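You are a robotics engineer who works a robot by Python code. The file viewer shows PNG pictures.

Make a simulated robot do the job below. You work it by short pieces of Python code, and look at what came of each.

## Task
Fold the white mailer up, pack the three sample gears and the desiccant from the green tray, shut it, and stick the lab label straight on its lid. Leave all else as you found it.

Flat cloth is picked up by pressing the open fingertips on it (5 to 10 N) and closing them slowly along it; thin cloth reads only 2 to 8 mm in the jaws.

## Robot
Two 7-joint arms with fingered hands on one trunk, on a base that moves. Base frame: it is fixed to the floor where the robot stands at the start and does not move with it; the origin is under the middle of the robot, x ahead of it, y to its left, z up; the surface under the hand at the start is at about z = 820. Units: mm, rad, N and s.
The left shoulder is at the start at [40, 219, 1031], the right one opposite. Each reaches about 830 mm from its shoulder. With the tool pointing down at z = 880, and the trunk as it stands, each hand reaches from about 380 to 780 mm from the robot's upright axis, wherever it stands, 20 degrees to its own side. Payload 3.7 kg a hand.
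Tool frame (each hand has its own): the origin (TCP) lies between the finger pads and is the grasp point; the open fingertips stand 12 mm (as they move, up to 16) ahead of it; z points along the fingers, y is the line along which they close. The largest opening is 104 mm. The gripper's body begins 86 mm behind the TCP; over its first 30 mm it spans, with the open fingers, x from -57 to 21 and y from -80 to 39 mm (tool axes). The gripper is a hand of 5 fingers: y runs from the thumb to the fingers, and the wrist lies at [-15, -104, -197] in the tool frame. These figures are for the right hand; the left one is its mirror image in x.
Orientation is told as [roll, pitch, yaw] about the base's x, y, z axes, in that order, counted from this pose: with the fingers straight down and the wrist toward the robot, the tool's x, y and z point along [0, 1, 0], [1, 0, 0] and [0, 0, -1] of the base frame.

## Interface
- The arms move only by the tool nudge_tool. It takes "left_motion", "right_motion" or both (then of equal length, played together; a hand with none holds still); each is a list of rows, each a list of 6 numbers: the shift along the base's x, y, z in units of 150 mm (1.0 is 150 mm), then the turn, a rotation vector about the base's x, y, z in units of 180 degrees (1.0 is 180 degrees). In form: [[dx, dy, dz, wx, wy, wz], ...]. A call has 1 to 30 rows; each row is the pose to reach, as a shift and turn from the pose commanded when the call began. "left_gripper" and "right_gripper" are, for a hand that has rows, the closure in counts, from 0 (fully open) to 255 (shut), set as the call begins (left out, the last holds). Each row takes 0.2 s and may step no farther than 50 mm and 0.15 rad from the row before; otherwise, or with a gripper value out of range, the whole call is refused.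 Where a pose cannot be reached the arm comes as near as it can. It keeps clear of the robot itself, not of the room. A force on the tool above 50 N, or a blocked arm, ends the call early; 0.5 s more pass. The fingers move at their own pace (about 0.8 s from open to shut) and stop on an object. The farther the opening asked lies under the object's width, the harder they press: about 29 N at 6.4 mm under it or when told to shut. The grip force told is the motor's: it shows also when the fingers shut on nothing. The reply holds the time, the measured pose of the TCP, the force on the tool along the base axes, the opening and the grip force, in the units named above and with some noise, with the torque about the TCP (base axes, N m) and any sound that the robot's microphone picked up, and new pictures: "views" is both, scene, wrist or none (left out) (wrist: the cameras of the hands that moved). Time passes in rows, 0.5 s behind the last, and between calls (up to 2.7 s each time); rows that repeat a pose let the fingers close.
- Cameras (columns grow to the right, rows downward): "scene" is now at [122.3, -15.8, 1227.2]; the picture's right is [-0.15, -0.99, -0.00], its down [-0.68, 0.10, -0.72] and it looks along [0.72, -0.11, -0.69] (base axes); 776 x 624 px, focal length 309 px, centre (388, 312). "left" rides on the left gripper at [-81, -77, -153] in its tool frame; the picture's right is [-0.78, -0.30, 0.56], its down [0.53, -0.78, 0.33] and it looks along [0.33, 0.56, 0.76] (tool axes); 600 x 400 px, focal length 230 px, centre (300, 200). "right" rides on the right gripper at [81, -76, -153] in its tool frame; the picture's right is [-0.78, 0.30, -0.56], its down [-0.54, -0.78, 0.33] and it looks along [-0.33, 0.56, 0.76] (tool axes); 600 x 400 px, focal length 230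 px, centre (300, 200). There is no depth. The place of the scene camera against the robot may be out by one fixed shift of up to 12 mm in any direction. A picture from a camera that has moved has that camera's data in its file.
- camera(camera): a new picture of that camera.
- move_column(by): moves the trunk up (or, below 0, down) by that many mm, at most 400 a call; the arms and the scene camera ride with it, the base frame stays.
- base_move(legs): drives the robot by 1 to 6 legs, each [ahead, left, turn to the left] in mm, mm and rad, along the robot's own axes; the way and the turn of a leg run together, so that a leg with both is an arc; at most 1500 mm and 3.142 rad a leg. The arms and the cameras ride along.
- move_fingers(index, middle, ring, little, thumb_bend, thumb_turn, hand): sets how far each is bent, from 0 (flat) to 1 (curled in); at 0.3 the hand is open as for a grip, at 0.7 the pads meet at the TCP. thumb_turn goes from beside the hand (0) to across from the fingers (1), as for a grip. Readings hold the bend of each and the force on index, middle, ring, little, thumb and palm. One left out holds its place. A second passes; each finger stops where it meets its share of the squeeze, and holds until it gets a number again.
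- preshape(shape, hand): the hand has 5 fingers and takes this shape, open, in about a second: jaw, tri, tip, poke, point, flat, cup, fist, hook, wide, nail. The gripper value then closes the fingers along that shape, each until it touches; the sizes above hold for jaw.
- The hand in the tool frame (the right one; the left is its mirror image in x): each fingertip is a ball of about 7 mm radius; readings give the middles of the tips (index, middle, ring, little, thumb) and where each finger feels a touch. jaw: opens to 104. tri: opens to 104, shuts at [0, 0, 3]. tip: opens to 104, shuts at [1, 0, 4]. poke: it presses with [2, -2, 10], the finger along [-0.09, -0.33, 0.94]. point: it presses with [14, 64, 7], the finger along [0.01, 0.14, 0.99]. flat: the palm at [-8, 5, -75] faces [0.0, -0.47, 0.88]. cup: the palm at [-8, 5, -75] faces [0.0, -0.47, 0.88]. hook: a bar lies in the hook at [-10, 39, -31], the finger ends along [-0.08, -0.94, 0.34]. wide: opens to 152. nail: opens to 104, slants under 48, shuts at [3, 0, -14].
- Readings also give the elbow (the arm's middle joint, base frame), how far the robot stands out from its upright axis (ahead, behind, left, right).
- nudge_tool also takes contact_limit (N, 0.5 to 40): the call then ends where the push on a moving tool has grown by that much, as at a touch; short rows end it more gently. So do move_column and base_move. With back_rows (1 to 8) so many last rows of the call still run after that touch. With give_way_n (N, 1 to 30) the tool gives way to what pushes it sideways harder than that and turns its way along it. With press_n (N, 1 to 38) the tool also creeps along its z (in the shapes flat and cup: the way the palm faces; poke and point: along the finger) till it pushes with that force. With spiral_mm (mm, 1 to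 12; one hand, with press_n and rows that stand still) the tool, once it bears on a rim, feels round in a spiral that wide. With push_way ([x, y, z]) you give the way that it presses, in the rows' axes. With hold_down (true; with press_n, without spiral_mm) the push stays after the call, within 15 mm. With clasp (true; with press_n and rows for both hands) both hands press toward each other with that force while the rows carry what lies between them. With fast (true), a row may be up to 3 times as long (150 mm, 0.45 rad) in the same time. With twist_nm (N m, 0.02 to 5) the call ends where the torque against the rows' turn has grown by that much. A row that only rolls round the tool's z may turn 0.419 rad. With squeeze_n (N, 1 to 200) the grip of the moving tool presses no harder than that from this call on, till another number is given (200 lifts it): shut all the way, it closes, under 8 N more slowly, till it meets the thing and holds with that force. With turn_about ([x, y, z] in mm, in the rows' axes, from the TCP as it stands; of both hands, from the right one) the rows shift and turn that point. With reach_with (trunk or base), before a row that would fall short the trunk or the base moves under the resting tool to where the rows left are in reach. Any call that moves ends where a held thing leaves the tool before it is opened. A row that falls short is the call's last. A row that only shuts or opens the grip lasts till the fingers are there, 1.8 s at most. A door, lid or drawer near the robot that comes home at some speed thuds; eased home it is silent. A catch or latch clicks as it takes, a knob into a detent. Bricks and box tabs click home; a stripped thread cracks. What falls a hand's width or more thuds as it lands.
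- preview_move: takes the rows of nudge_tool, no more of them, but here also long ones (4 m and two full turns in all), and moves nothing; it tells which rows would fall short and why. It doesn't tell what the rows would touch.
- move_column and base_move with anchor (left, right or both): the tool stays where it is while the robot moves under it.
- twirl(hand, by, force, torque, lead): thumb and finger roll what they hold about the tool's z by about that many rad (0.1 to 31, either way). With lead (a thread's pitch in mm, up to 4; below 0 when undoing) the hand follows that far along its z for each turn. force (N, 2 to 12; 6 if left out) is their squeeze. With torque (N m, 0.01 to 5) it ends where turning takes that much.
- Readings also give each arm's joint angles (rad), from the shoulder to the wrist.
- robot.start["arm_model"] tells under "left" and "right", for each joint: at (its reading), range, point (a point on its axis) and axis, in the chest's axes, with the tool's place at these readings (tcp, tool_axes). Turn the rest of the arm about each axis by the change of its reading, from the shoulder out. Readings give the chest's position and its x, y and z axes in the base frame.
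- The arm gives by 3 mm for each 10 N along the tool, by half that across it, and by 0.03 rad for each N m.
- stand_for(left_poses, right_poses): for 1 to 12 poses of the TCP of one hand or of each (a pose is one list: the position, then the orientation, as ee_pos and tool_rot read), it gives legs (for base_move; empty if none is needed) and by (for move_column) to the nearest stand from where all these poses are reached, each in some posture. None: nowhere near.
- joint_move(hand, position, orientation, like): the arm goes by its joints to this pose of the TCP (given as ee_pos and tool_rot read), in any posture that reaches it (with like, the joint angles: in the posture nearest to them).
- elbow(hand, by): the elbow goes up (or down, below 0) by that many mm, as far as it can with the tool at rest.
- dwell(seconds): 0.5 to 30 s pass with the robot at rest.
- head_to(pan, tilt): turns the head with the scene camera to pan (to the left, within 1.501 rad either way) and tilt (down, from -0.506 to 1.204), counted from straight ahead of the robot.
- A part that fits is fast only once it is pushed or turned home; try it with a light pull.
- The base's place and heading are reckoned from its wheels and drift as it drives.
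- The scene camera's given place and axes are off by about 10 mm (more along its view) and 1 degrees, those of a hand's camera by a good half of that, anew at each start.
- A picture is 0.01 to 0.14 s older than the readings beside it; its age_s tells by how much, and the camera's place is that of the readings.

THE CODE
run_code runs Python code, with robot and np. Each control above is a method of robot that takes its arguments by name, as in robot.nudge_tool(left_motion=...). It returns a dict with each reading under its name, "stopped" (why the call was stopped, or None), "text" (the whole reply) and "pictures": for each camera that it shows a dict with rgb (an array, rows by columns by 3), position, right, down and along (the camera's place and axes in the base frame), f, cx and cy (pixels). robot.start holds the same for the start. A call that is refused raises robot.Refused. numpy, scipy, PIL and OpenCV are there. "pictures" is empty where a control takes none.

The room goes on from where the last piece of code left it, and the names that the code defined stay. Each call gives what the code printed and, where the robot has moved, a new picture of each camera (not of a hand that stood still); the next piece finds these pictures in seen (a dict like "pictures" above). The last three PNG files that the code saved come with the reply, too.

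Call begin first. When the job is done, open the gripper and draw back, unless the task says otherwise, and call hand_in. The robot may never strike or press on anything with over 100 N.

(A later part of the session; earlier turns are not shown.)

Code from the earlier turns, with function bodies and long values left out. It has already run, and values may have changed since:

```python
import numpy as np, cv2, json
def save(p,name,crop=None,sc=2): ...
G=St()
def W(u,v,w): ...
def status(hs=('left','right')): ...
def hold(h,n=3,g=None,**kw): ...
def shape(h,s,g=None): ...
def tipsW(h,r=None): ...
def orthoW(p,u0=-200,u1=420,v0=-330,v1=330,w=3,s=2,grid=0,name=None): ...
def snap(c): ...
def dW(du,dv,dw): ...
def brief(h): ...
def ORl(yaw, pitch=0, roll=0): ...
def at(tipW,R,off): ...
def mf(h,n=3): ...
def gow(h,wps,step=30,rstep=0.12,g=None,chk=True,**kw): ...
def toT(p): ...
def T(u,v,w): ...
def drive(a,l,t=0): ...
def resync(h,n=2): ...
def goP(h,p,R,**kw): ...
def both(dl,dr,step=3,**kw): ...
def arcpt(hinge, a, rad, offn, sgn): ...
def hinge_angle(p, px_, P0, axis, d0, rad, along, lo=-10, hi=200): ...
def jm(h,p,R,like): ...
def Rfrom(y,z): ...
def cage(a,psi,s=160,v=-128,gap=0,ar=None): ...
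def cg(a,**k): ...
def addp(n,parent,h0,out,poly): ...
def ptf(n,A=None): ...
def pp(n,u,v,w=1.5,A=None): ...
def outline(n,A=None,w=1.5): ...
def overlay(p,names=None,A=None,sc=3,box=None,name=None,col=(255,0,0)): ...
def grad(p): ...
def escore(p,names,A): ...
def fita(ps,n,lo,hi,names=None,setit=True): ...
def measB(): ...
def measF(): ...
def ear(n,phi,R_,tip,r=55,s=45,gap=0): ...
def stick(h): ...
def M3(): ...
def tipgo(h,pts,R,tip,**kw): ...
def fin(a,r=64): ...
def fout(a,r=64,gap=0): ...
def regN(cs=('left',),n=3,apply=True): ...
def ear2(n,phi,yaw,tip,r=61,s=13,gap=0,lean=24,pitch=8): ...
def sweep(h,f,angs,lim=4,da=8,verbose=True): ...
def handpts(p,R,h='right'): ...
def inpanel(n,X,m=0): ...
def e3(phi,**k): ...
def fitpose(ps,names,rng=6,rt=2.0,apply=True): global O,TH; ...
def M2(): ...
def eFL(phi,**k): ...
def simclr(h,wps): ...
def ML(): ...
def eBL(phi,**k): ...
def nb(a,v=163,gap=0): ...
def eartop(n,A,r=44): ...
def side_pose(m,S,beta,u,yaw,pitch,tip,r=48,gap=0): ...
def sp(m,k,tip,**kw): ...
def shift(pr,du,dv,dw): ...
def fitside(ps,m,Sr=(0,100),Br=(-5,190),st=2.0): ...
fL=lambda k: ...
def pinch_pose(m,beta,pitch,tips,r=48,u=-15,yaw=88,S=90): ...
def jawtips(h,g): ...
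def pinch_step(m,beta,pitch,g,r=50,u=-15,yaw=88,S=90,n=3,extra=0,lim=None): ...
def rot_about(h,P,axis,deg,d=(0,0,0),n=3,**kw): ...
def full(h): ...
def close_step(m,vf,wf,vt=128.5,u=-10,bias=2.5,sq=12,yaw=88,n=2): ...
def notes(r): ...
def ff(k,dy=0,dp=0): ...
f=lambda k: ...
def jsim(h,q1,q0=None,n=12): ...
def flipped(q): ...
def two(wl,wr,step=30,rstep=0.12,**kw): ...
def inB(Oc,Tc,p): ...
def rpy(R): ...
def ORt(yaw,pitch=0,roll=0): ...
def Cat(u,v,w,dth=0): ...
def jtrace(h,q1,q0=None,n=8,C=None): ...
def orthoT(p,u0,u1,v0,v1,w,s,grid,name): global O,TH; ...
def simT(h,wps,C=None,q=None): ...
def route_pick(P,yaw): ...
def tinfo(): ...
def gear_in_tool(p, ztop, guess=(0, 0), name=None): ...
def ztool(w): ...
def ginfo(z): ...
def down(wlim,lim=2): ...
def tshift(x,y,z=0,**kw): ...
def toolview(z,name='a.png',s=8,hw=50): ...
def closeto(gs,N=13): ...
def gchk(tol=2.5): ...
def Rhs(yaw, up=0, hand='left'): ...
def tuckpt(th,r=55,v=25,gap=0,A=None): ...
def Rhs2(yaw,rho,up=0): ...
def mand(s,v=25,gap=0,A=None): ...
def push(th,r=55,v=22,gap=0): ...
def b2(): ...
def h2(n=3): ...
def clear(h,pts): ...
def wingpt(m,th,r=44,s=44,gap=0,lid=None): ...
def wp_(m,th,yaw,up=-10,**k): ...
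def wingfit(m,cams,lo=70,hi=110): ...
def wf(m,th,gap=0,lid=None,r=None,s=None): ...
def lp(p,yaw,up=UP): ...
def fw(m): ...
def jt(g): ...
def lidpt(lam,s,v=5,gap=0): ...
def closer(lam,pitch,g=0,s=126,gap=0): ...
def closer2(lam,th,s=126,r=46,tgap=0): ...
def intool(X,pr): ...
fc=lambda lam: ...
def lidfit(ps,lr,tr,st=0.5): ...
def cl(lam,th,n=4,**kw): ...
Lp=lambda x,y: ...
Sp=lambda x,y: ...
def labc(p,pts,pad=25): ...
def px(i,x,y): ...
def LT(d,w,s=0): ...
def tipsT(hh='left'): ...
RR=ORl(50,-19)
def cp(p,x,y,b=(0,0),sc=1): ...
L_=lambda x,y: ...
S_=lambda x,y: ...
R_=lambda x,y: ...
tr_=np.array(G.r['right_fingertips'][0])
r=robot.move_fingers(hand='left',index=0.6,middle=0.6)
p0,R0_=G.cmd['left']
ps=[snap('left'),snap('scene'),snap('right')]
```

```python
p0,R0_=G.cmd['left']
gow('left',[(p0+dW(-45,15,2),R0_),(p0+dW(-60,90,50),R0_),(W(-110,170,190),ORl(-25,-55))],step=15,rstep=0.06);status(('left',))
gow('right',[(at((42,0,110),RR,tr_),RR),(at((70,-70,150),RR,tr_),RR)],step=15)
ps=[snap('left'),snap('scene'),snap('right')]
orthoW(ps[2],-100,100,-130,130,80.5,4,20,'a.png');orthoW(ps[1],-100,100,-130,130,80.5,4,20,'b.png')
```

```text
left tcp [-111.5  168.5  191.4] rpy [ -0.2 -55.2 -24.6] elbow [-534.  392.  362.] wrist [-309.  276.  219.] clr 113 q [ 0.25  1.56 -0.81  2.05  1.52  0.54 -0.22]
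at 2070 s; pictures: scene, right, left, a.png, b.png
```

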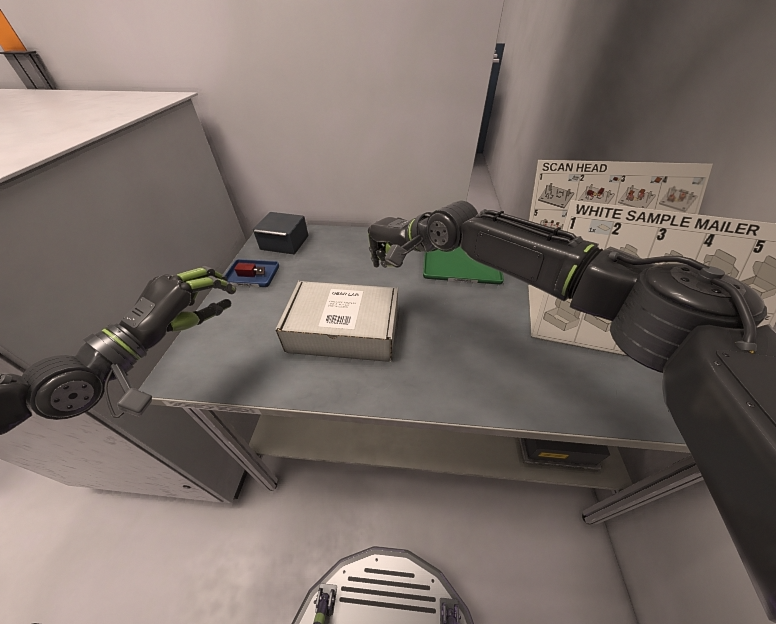

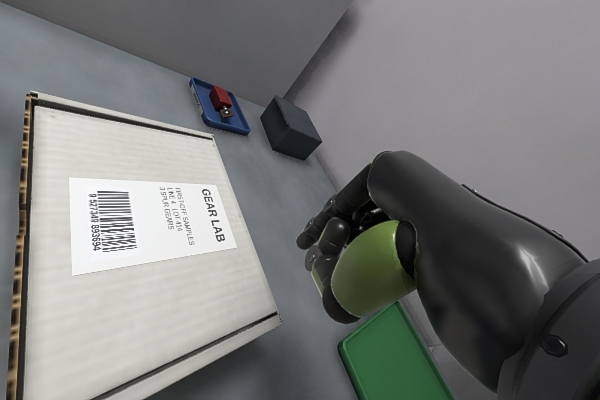

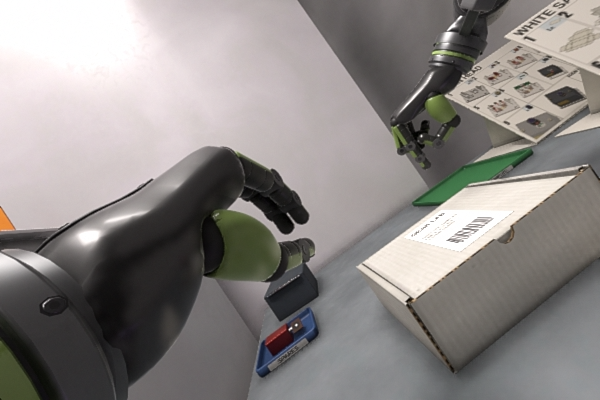

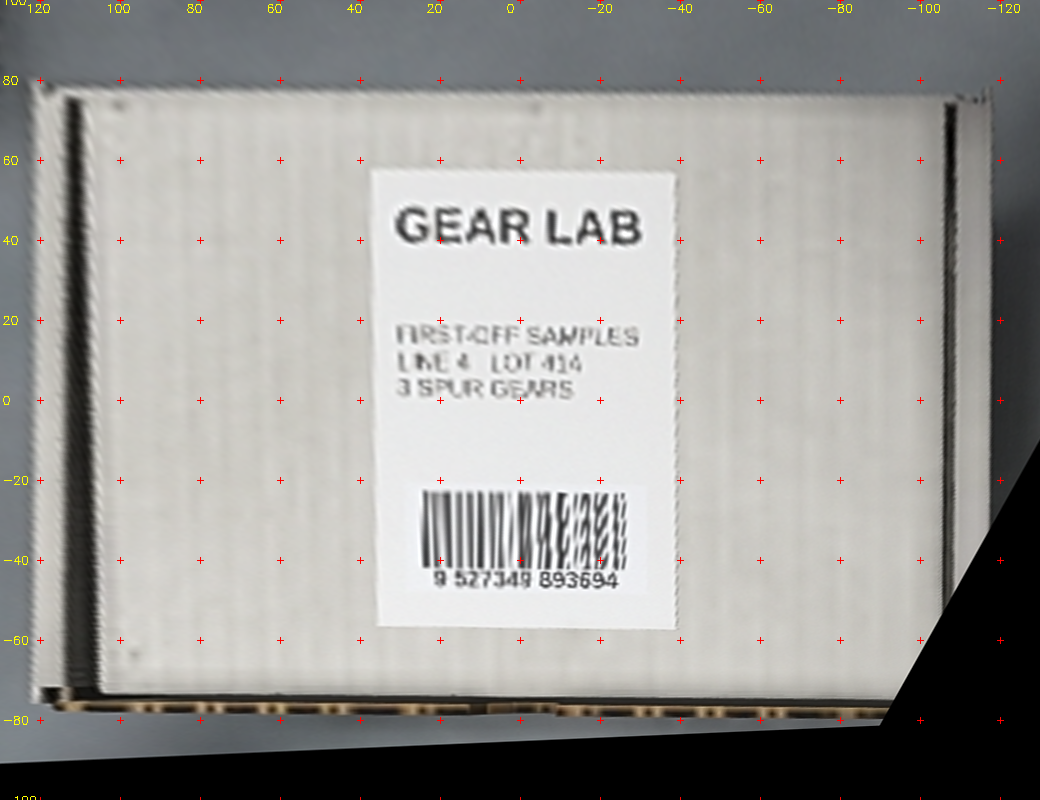

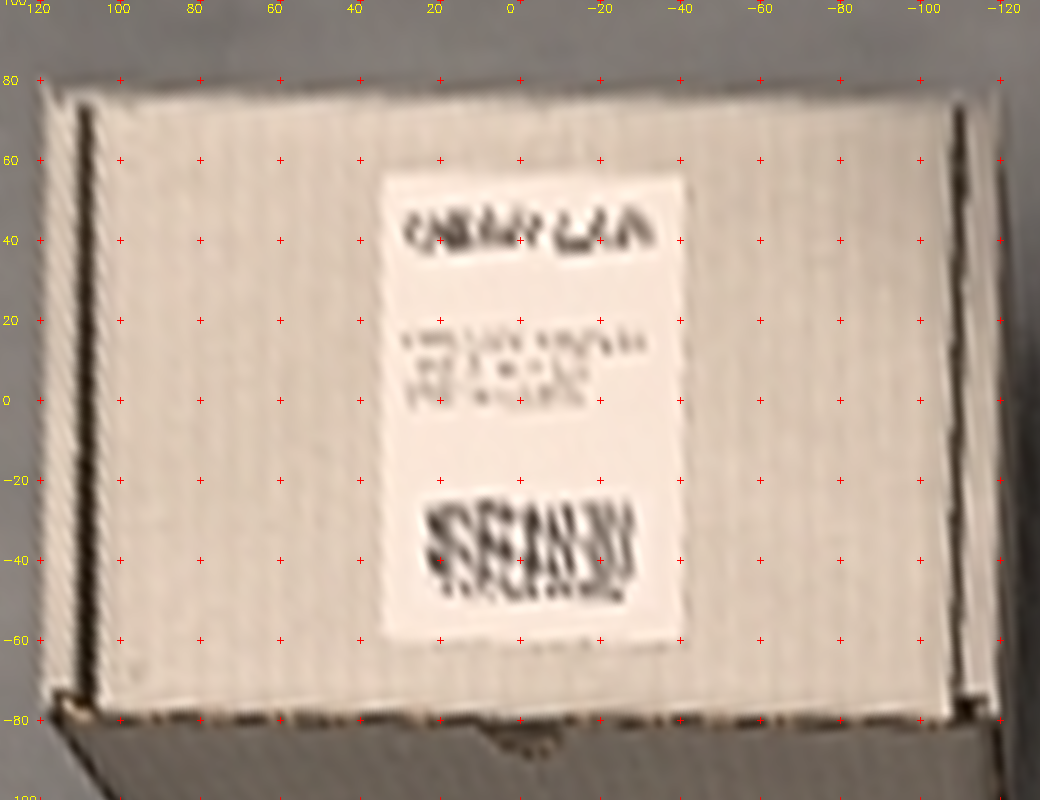

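```python
def press(u,v,F=8,holdn=5):
    gow('right',[(at((u,v,97),RR,tr_),RR)],step=12)
    gow('right',[(at((u,v,89),RR,tr_),RR)],step=4)
    w=89
    while w>77:
        w-=1.5;gow('right',[(at((u,v,w),RR,tr_),RR)])
        if G.r['right_finger forces'][0]>F:break
    hold('right',holdn);brief('right')
    gow('right',[(at((u,v,97),RR,tr_),RR)],step=6)
gow('right',[(at((0,-2,120),RR,tr_),RR)],step=20)
press(0,-2,9,8)
for u,v in ((42,22),(42,-26),(-42,-26),(-42,22)):press(u,v,7)
p=snap('right');orthoW(p,-100,100,-130,130,80.5,4,20,'a.png')
```

```text
r tcp [-2.2 -5.8 87.1] F [-1.7 -2.   9. ] ff [8.8, 0.1, 0.0, 0.0, 0.1, 0.0] touch [(0, [0.1, 4.6, 78.0])] th [-18.  -15.3 124.6] ix [-0.4 -1.2 84.5] None
r tcp [39.5 19.  89.3] F [-1.8 -1.1  6.8] ff [6.8, 0.0, 0.0, 0.1, 0.0, 0.0] touch [(0, [40.2, 27.6, 79.6])] th [ 23.9   9.6 126.9] ix [38.4 21.1 86.2] None
r tcp [ 41.2 -29.3  88.5] F [ 0.4 -0.4  8.6] ff [7.4, 0.1, 0.1, 0.0, 0.0, 0.0] touch [(0, [41.0, -21.4, 79.9])] th [ 25.3 -38.7 126. ] ix [ 39.4 -27.8  85.5] None
r tcp [-43.8 -26.9  86.3] F [0.  0.5 7.8] ff [8.1, 0.0, 0.1, 0.1, 0.0, 0.0] touch [(0, [-42.1, -17.8, 76.6])] th [-59.3 -35.8 123.7] ix [-43.6 -23.3  83.5] None
r tcp [-44.4  18.6  86.6] F [-1.3 -2.   8.3] ff [8.7, 0.1, 0.1, 0.0, 0.0, 0.1] touch [(0, [-43.4, 27.4, 77.8])] th [-59.9   9.9 124.1] ix [-45.   21.2  84.7] None
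at 2109 s; pictures: scene, right, a.png
```

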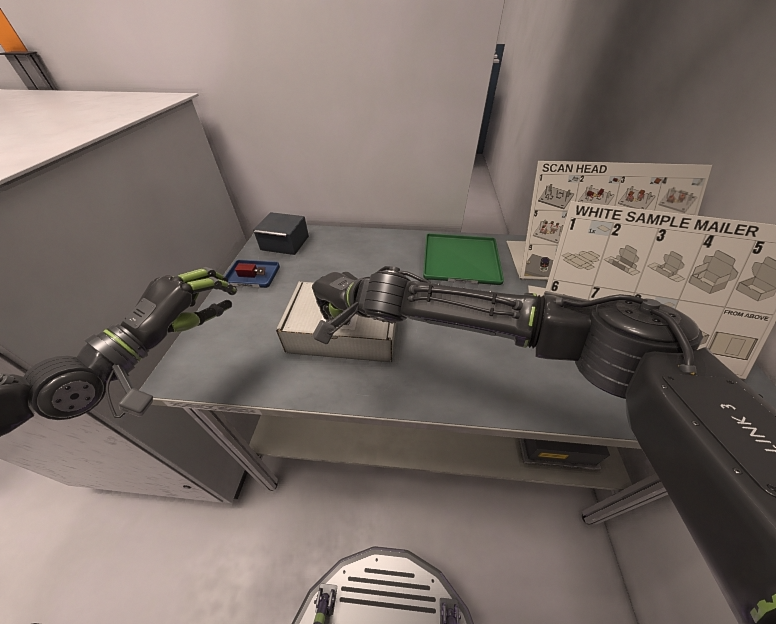

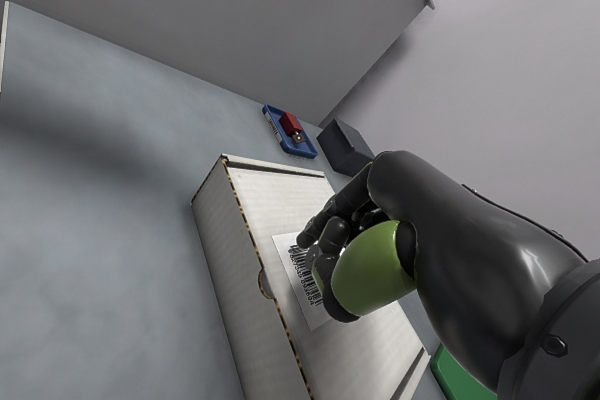

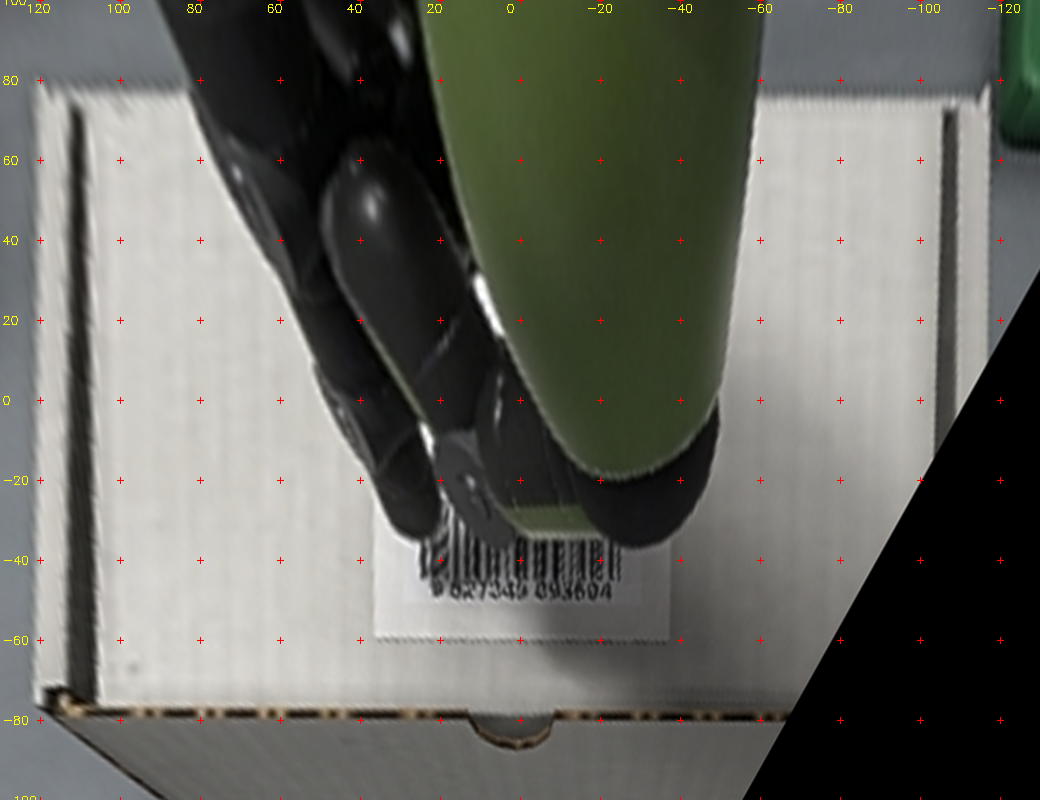

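```python
for u,v in ((-42,-3),(0,22),(0,-27),(42,-3)):press(u,v,7,4)
gow('right',[(at((70,-70,150),RR,tr_),RR)],step=15);pA=snap('right')
gow('right',[(at((-5,-2,100),RR,tr_),RR),(at((-5,-2,90),RR,tr_),RR)],step=12)
w=90
while w>80:
    w-=1;gow('right',[(at((-5,-2,w),RR,tr_),RR)])
    if G.r['right_finger forces'][0]>1.5:break
brief('right')
for du in (4,8,12):
    gow('right',[(at((-5+du,-2,w),RR,tr_),RR)],step=2);brief('right')
gow('right',[(at((7,-2,105),RR,tr_),RR),(at((70,-70,150),RR,tr_),RR)],step=12);pB=snap('right')
orthoW(pA,-100,100,-130,130,80.5,4,20,'a.png');orthoW(pB,-100,100,-130,130,80.5,4,20,'b.png')
```

```text
r tcp [-43.8  -7.2  87.2] F [-0.5 -1.   6.8] ff [6.9, 0.0, 0.0, 0.0, 0.0, 0.0] touch [(0, [-43.6, 1.0, 77.7])] th [-59.3 -15.9 124.7] ix [-44.8  -5.7  84.2] None
r tcp [-2.2 18.7 86.9] F [ 0.8 -0.5  7.4] ff [8.0, 0.0, 0.1, 0.1, 0.0, 0.0] touch [(0, [-1.3, 25.8, 78.1])] th [-17.6  10.1 124.5] ix [-2.8 21.1 84.2] None
r tcp [ -1.5 -29.5  86.7] F [0.1 0.  6.7] ff [7.7, 0.0, 0.0, 0.0, 0.0, 0.0] touch [(0, [-1.3, -21.7, 76.6])] th [-16.9 -38.1 124.2] ix [ -2.  -27.8  83.6] None
r tcp [39.6 -6.6 88.5] F [ 0.3 -0.2  7.3] ff [6.8, 0.0, 0.0, 0.0, 0.0, 0.1] touch [(0, [39.3, 0.8, 80.5])] th [ 24.1 -15.3 126. ] ix [38.7 -3.9 85.6] None
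r tcp [-8.2 -5.1 87. ] F [-0.8  0.   2.2] ff [2.4, 0.1, 0.0, 0.0, 0.0, 0.1] touch [(0, [-6.9, 2.4, 77.7])] th [-23.5 -13.7 124.6] ix [-9.4 -3.2 84.1] None
r tcp [-4.7 -3.9 87.9] F [-0.6 -0.1  3.5] ff [2.7, 0.0, 0.0, 0.0, 0.1, 0.0] touch [(0, [-7.0, 2.6, 79.7])] th [-20.  -12.4 125.5] ix [-8.  -3.5 85.5] None
r tcp [ 0.2 -5.6 89.1] F [-0.7 -0.6  4. ] ff [3.5, 0.0, 0.0, 0.0, 0.0, 0.0] touch [(0, [2.3, 3.9, 80.0])] th [-15.1 -14.1 126.7] ix [ 0.8 -2.1 85.4] None
r tcp [ 2.8 -3.8 87.8] F [-0.8  0.1  4. ] ff [3.7, 0.1, 0.0, 0.0, 0.1, 0.1] touch [(0, [3.7, 4.0, 79.5])] th [-12.4 -12.4 125.4] ix [ 1.9 -1.3 84.9] None
at 2149 s; pictures: scene, right, a.png, b.png
```

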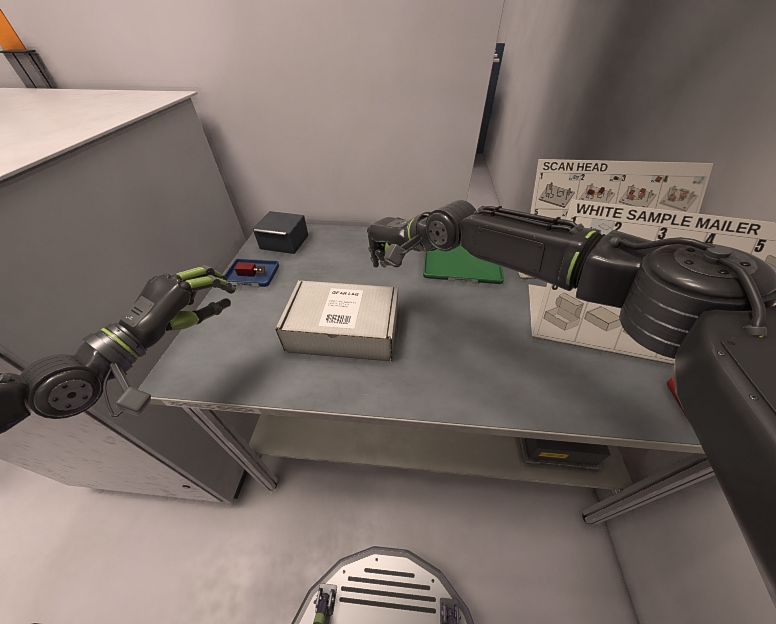

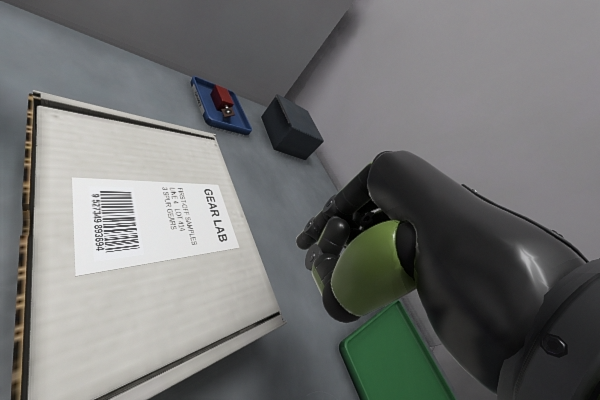

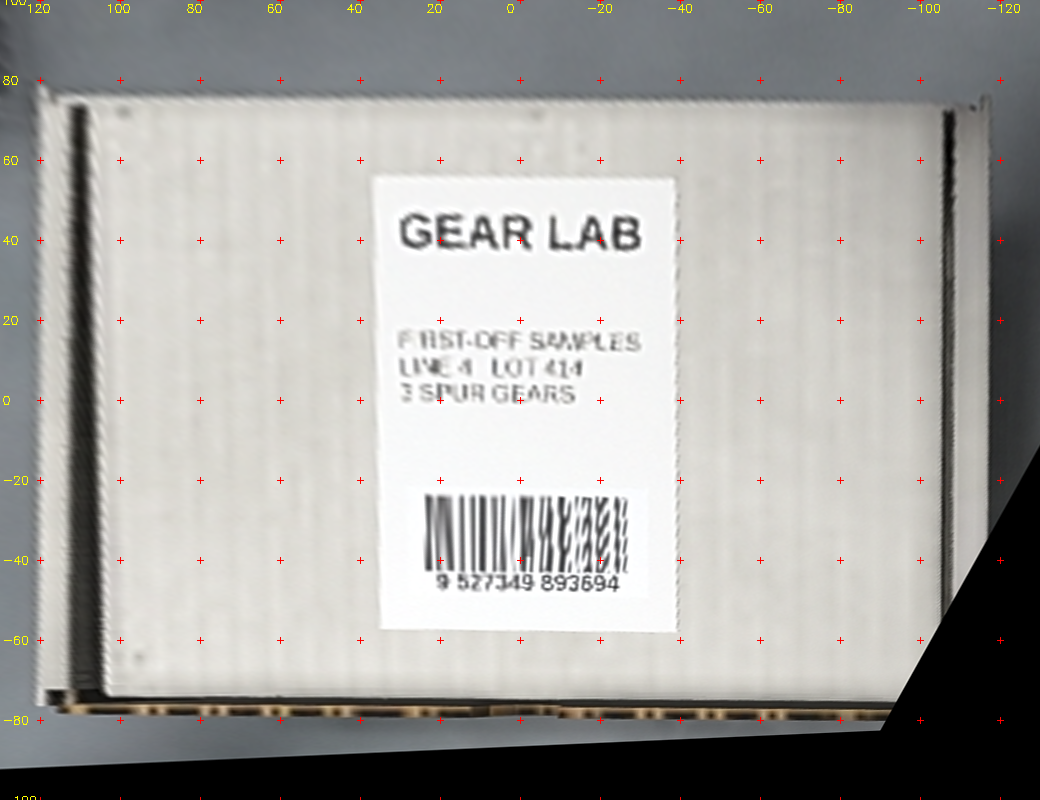

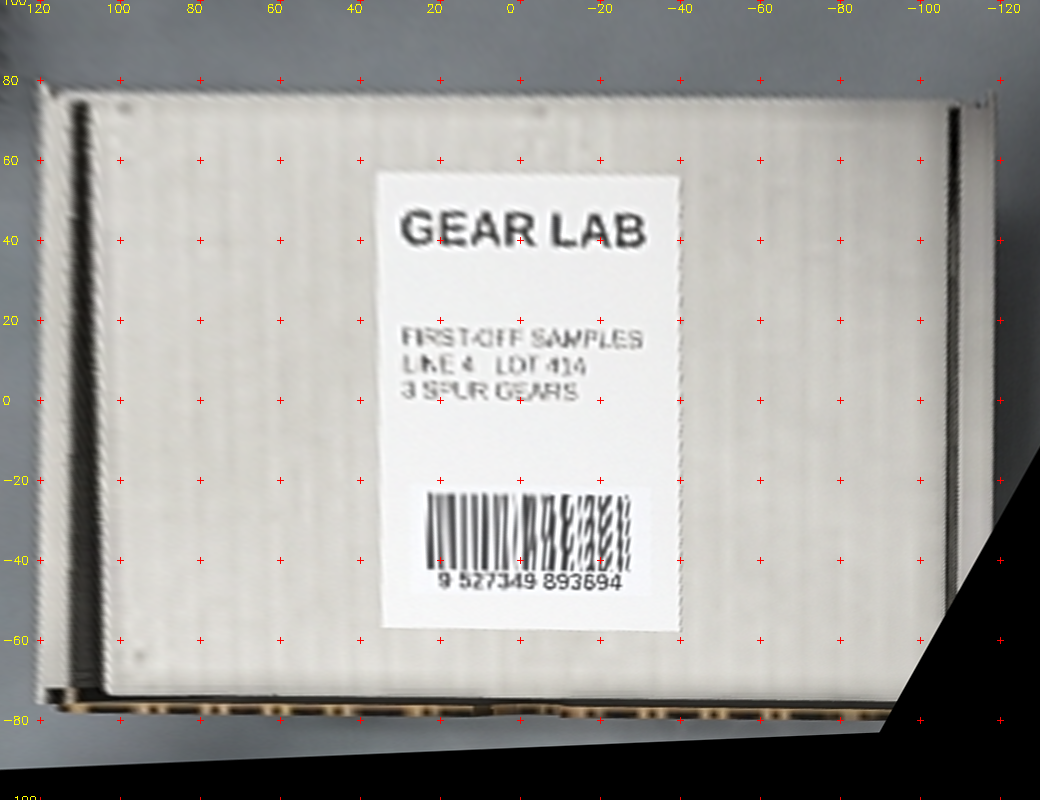

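```python
R2_=ORl(50,-36)
gow('right',[(at((-5,-2,110),R2_,tr_),R2_),(at((-5,-2,91),R2_,tr_),R2_)],step=12,contact_limit=3)
w=91
while w>80:
    w-=1;gow('right',[(at((-5,-2,w),R2_,tr_),R2_)])
    if max(G.r['right_finger forces'])>1.3:break
brief('right')
for du in (4,8,12,16):
    gow('right',[(at((-5+du,-2,w),R2_,tr_),R2_)],step=2);hold('right',3);brief('right')
gow('right',[(at((11,-2,105),R2_,tr_),R2_),(at((70,-70,150),RR,tr_),RR)],step=12);pB=snap('right')
orthoW(pB,-100,100,-130,130,80.5,4,20,'b.png')
```

```text
r tcp [-7.6 -6.7 87.7] F [ 0.1 -0.1  1.2] ff [2.1, 0.0, 0.0, 0.1, 0.0, 0.0] touch [(0, [-7.8, -4.1, 80.5])] th [-29.6 -22.9 118.9] ix [-8.3 -4.2 85.7] None
r tcp [-2.9 -6.4 85.5] F [-1.6  0.1  3.5] ff [2.6, 0.1, 0.1, 0.1, 0.0, 0.1] touch [(0, [-2.6, -3.7, 79.0])] th [-24.9 -22.6 116.7] ix [-2.1 -3.  83.5] None
r tcp [-0.9 -4.6 87.3] F [-0.3  0.8  2.1] ff [2.7, 0.0, 0.1, 0.1, 0.0, 0.0] touch [(0, [-0.8, -1.1, 79.3])] th [-23.  -20.9 118.5] ix [-0.9 -1.9 85.5] None
r tcp [ 3.1 -4.4 86.5] F [-1.3  1.3  4.1] ff [4.2, 0.0, 0.0, 0.0, 0.0, 0.1] touch [(0, [0.8, -2.9, 78.9])] th [-18.9 -20.7 117.7] ix [ 0.9 -2.1 85.1] None
r tcp [ 7.7 -5.3 86.9] F [-1.4 -0.   4. ] ff [4.2, 0.0, 0.1, 0.0, 0.0, 0.0] touch [(0, [6.6, -1.9, 80.4])] th [-14.4 -21.5 118.1] ix [ 7.4 -1.9 85. ] None
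at 2167 s; pictures: scene, right, b.png
```

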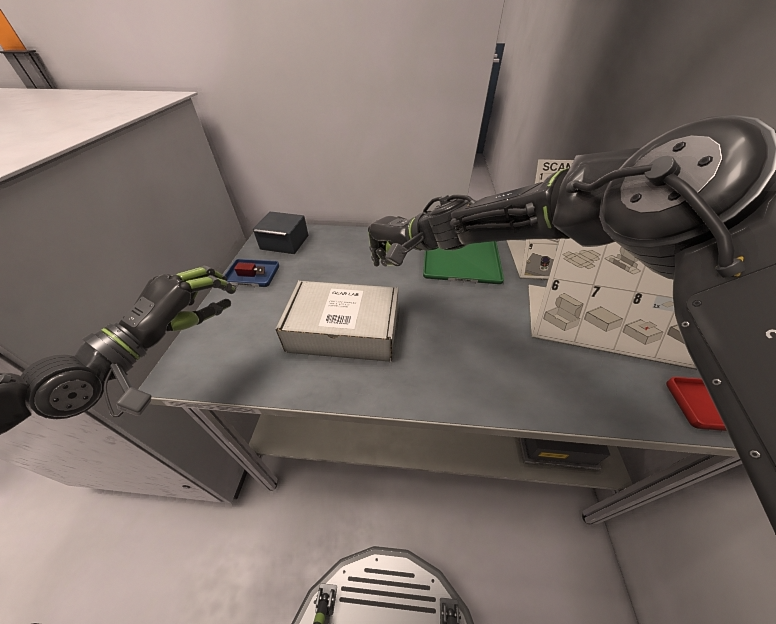

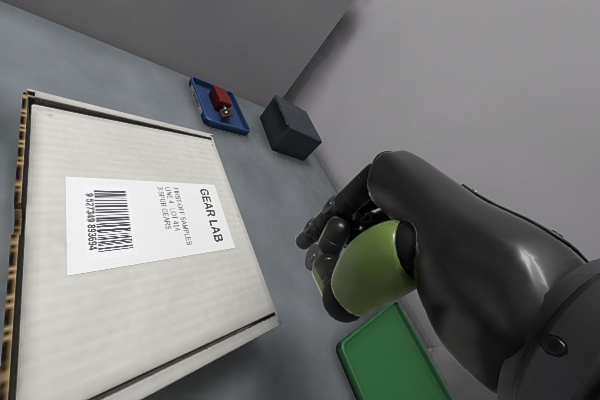

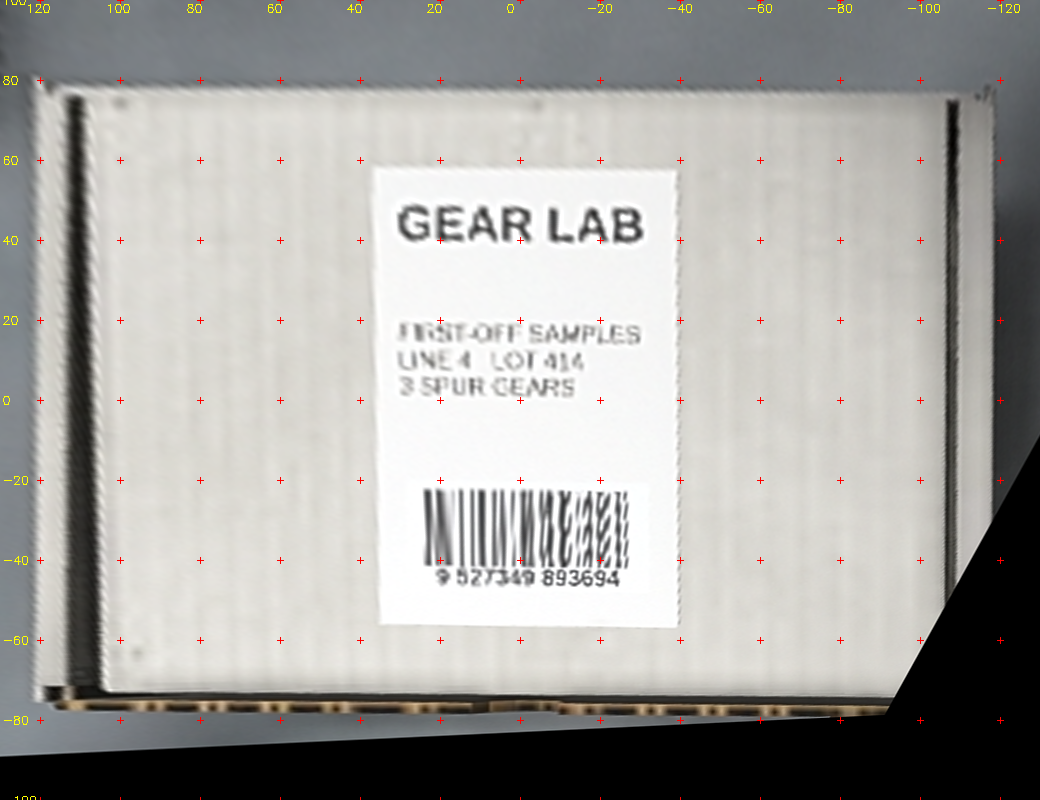

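```python
def press2(u,v,F=13):
    gow('right',[(at((u,v,100),RR,tr_),RR)],step=12)
    gow('right',[(at((u,v,88),RR,tr_),RR)],step=4)
    w=88
    while w>72:
        w-=1.5;gow('right',[(at((u,v,w),RR,tr_),RR)])
        if G.r['right_finger forces'][0]>F:break
    hold('right',8);brief('right')
    gow('right',[(at((u,v,100),RR,tr_),RR)],step=5)
gow('right',[(at((0,-2,120),RR,tr_),RR)],step=20)
for u in (0,32,-32):press2(u,-2)
gow('right',[(at((0,-30,150),RR,tr_),RR),(at((70,-70,150),RR,tr_),RR)],step=15);pB=snap('right')
orthoW(pB,-100,100,-130,130,80.5,4,20,'a.png')
pl=snap('left');save(pl,'b.png',crop=(340,140,600,390),sc=4);status()
```

```text
r tcp [-2.  -3.9 86.6] F [-1.9 -0.9 12.5] ff [12.6, 0.0, 0.0, 0.1, 0.0, 0.0] touch [(0, [-1.2, 6.0, 78.3])] th [-17.5 -12.7 124.1] ix [-2.5 -2.3 83.8] None
r tcp [29.2 -5.4 87.5] F [-3.1 -2.2 14.2] ff [14.6, 0.0, 0.0, 0.1, 0.0, 0.1] touch [(0, [30.1, 3.9, 78.7])] th [ 13.7 -14.1 125. ] ix [28.8 -1.9 85.3] None
r tcp [-35.5  -6.   86.9] F [-3.2 -2.9 13.3] ff [13.3, 0.1, 0.0, 0.1, 0.0, 0.0] touch [(0, [-34.2, 3.3, 78.3])] th [-51.  -14.7 124.4] ix [-35.4  -4.2  83.6] None
left tcp [-110.6  168.7  191.5] rpy [ -0.3 -55.2 -24.5] elbow [-533.  391.  365.] wrist [-305.  275.  219.] clr 112 q [ 0.24  1.54 -0.82  2.04  1.5   0.54 -0.21]
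right tcp [ 68.2 -74.2 151.5] rpy [ -0.  -18.9  50.1] elbow [-235. -348.  453.] wrist [ -24. -207.  306.] clr 254 q [ 1.85 -0.   -2.54  1.04  0.74  0.2   1.55]
at 2197 s; pictures: scene, a.png, b.png
```

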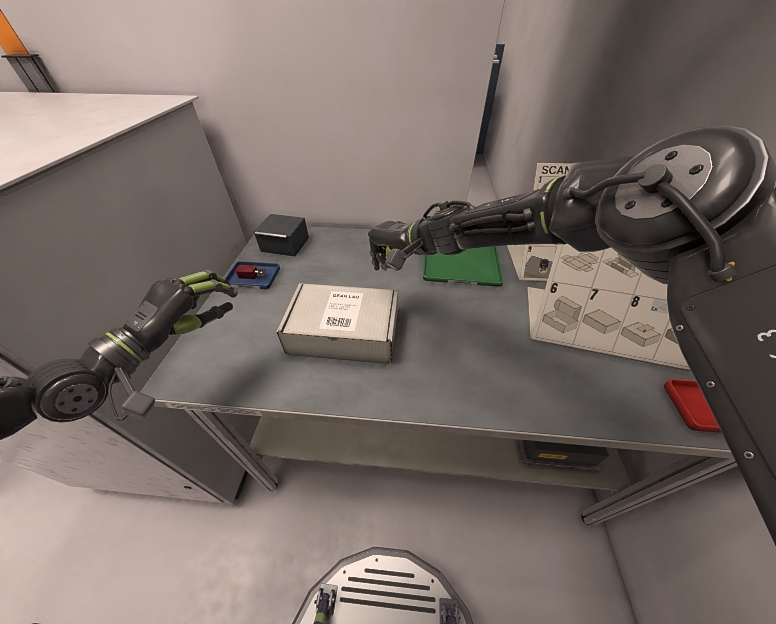

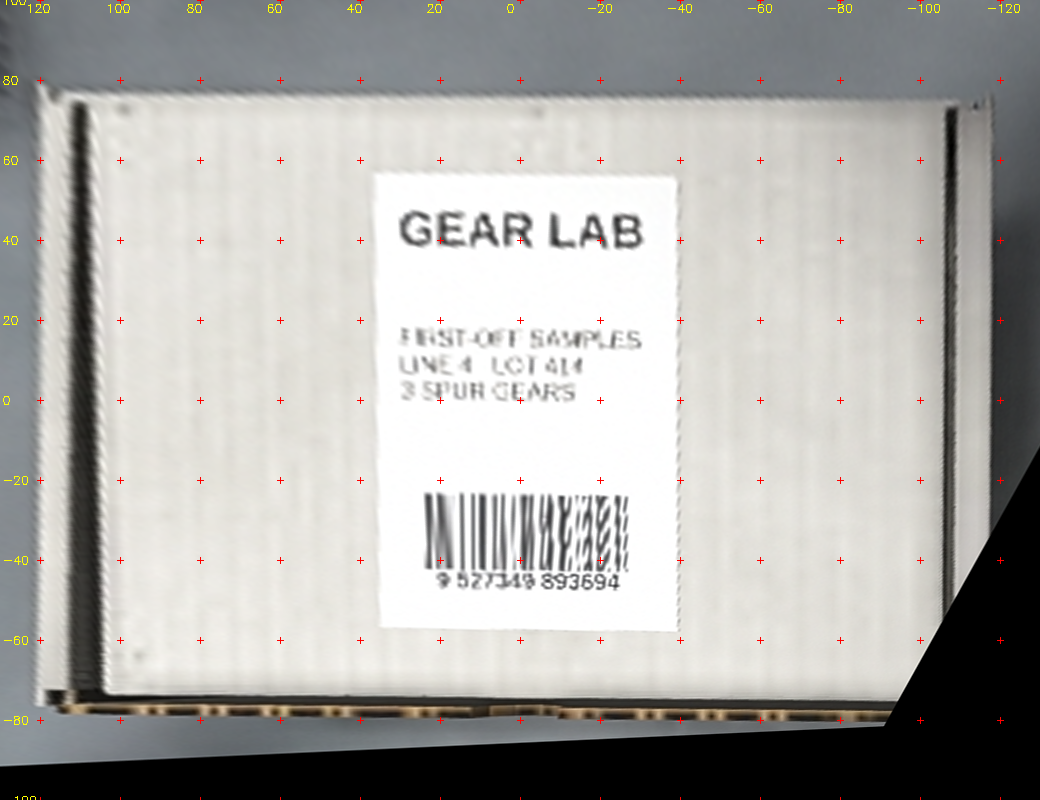

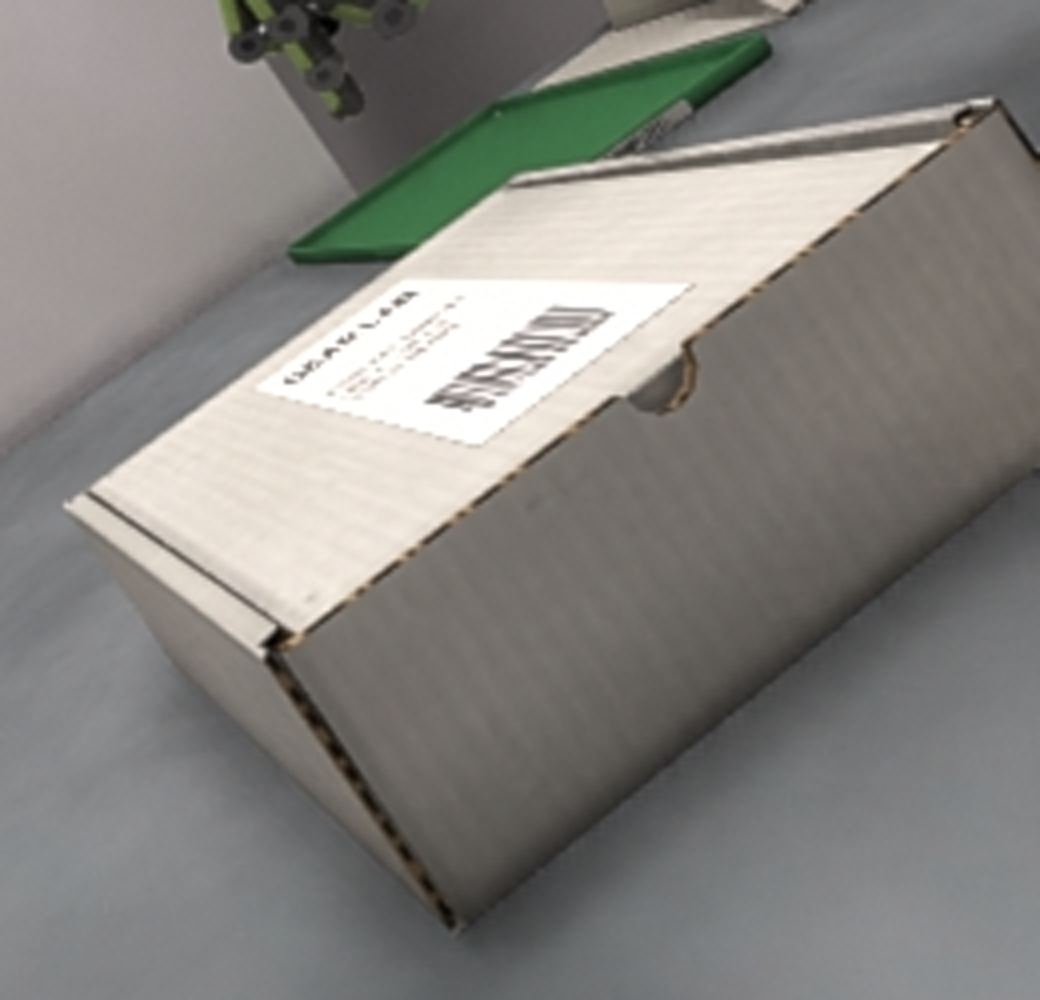

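```python
gow('right',[(W(20,-140,230),ORl(40,-22)),(W(-130,-230,250),ORl(20,-25))],step=25);status(('right',))
shape('right','jaw',0)
gow('left',[(W(-140,170,240),ORl(-25,-50))]);shape('left','jaw',0);status()
r=robot.dwell(seconds=10);G.r=r;notes(r)
ps=[snap('left'),snap('scene'),snap('right')]
save(ps[2],'a.png',sc=2);save(ps[1],'b.png',crop=(200,190,520,400),sc=4)
```

```text
right tcp [-132.  -232.2  250. ] rpy [ -0.1 -24.7  19.9] elbow [-338. -573.  502.] wrist [-295. -305.  387.] clr 344 q [ 2.15  0.78 -2.19  2.4   0.48 -1.    1.78]
right jaw 0 w 97.9 tips [[5.6, 58.6, 2.8], [-11.5, 59.2, 3.7], [-28.4, 58.9, 0.7], [-44.1, 57.2, -19.2], [-0.2, -59.3, 1.0]] bend [0.3, 0.3, 0.3, 0.3, 0.34, 0.97]
left jaw 0 w 102.9 tips [[-6.5, 55.7, 3.7], [11.3, 58.5, 3.9], [28.3, 60.1, 0.1], [41.7, 54.9, -17.4], [0.2, -59.0, 2.8]] bend [0.32, 0.3, 0.3, 0.32, 0.3, 0.97]
left tcp [-140.7  169.6  241.7] rpy [ -0.6 -50.3 -24.2] elbow [-556.  386.  440.] wrist [-334.  275.  287.] clr 126 q [ 0.27  1.8  -0.8   2.22  1.68  0.51 -0.21]
right tcp [-131.5 -230.8  251.4] rpy [ -0.2 -24.7  20. ] elbow [-338. -573.  502.] wrist [-295. -305.  387.] clr 344 q [ 2.15  0.78 -2.19  2.4   0.48 -1.    1.77]
at 2216 s; pictures: scene, right, left, a.png, b.png
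```

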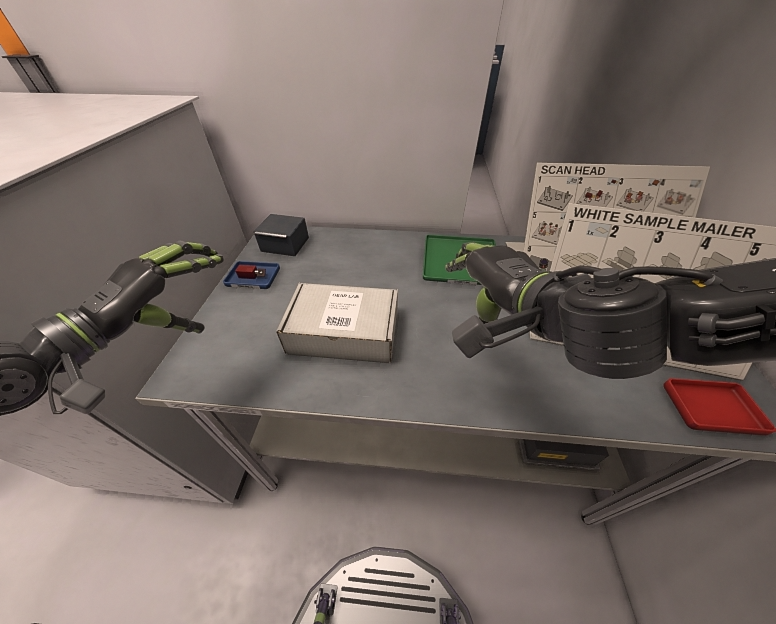

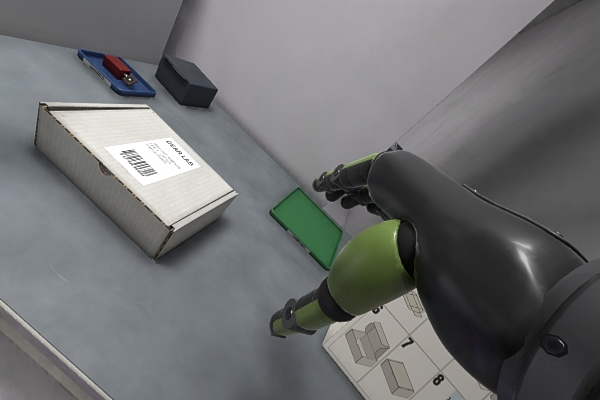

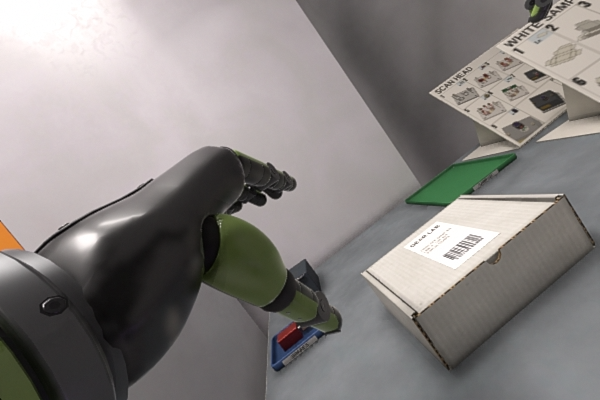

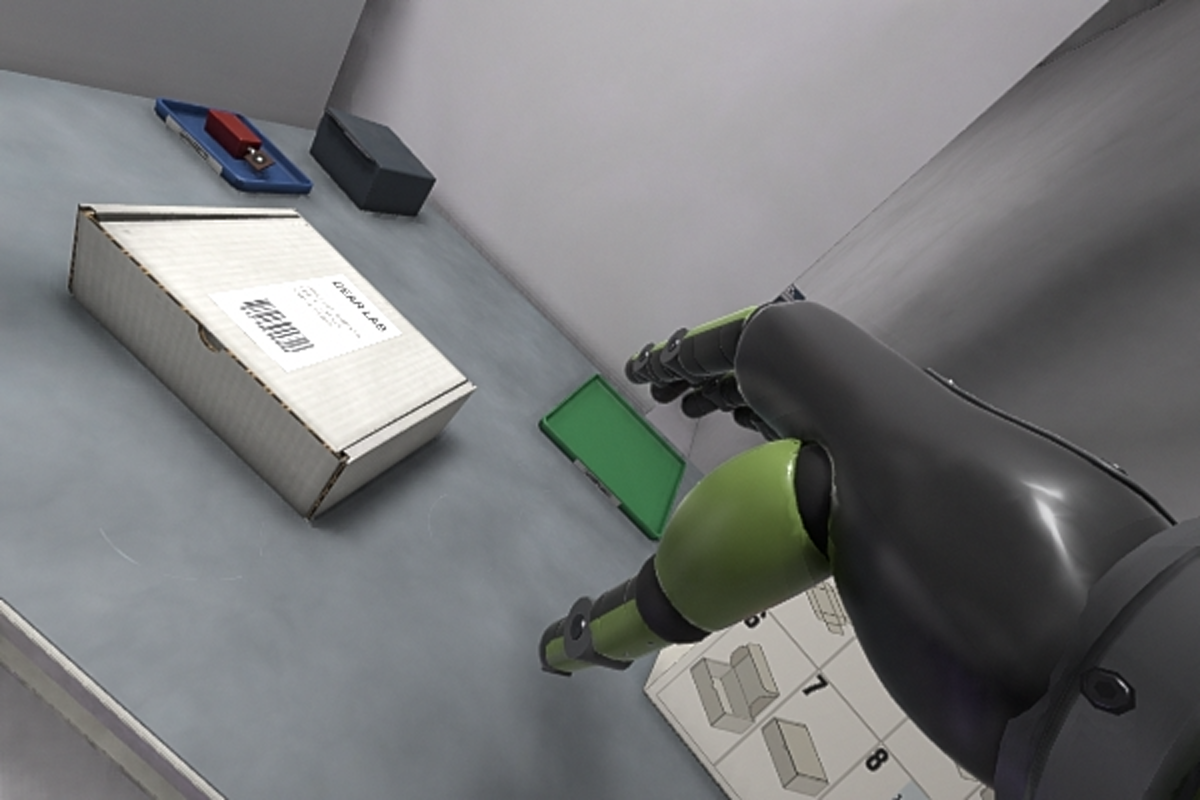

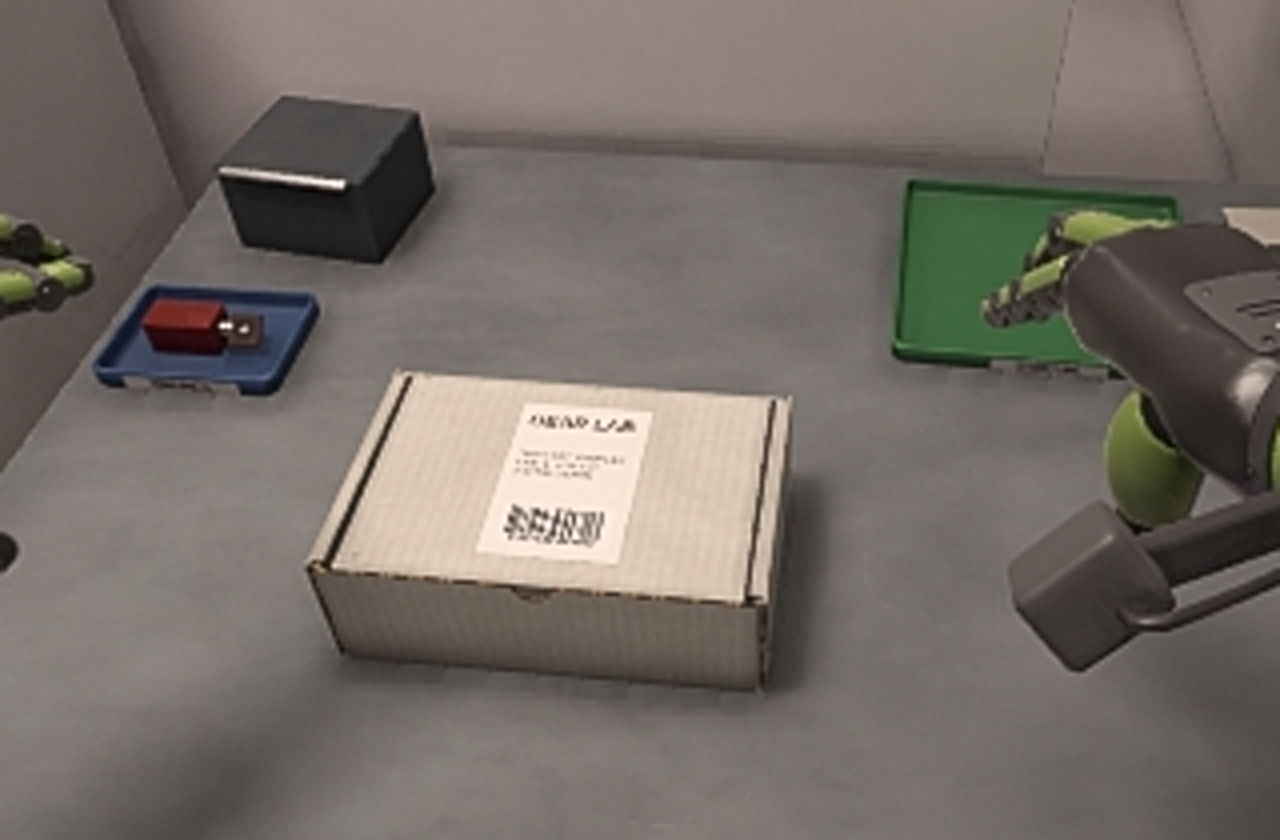

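Request:
hand_in()

```text
Handed in.
```

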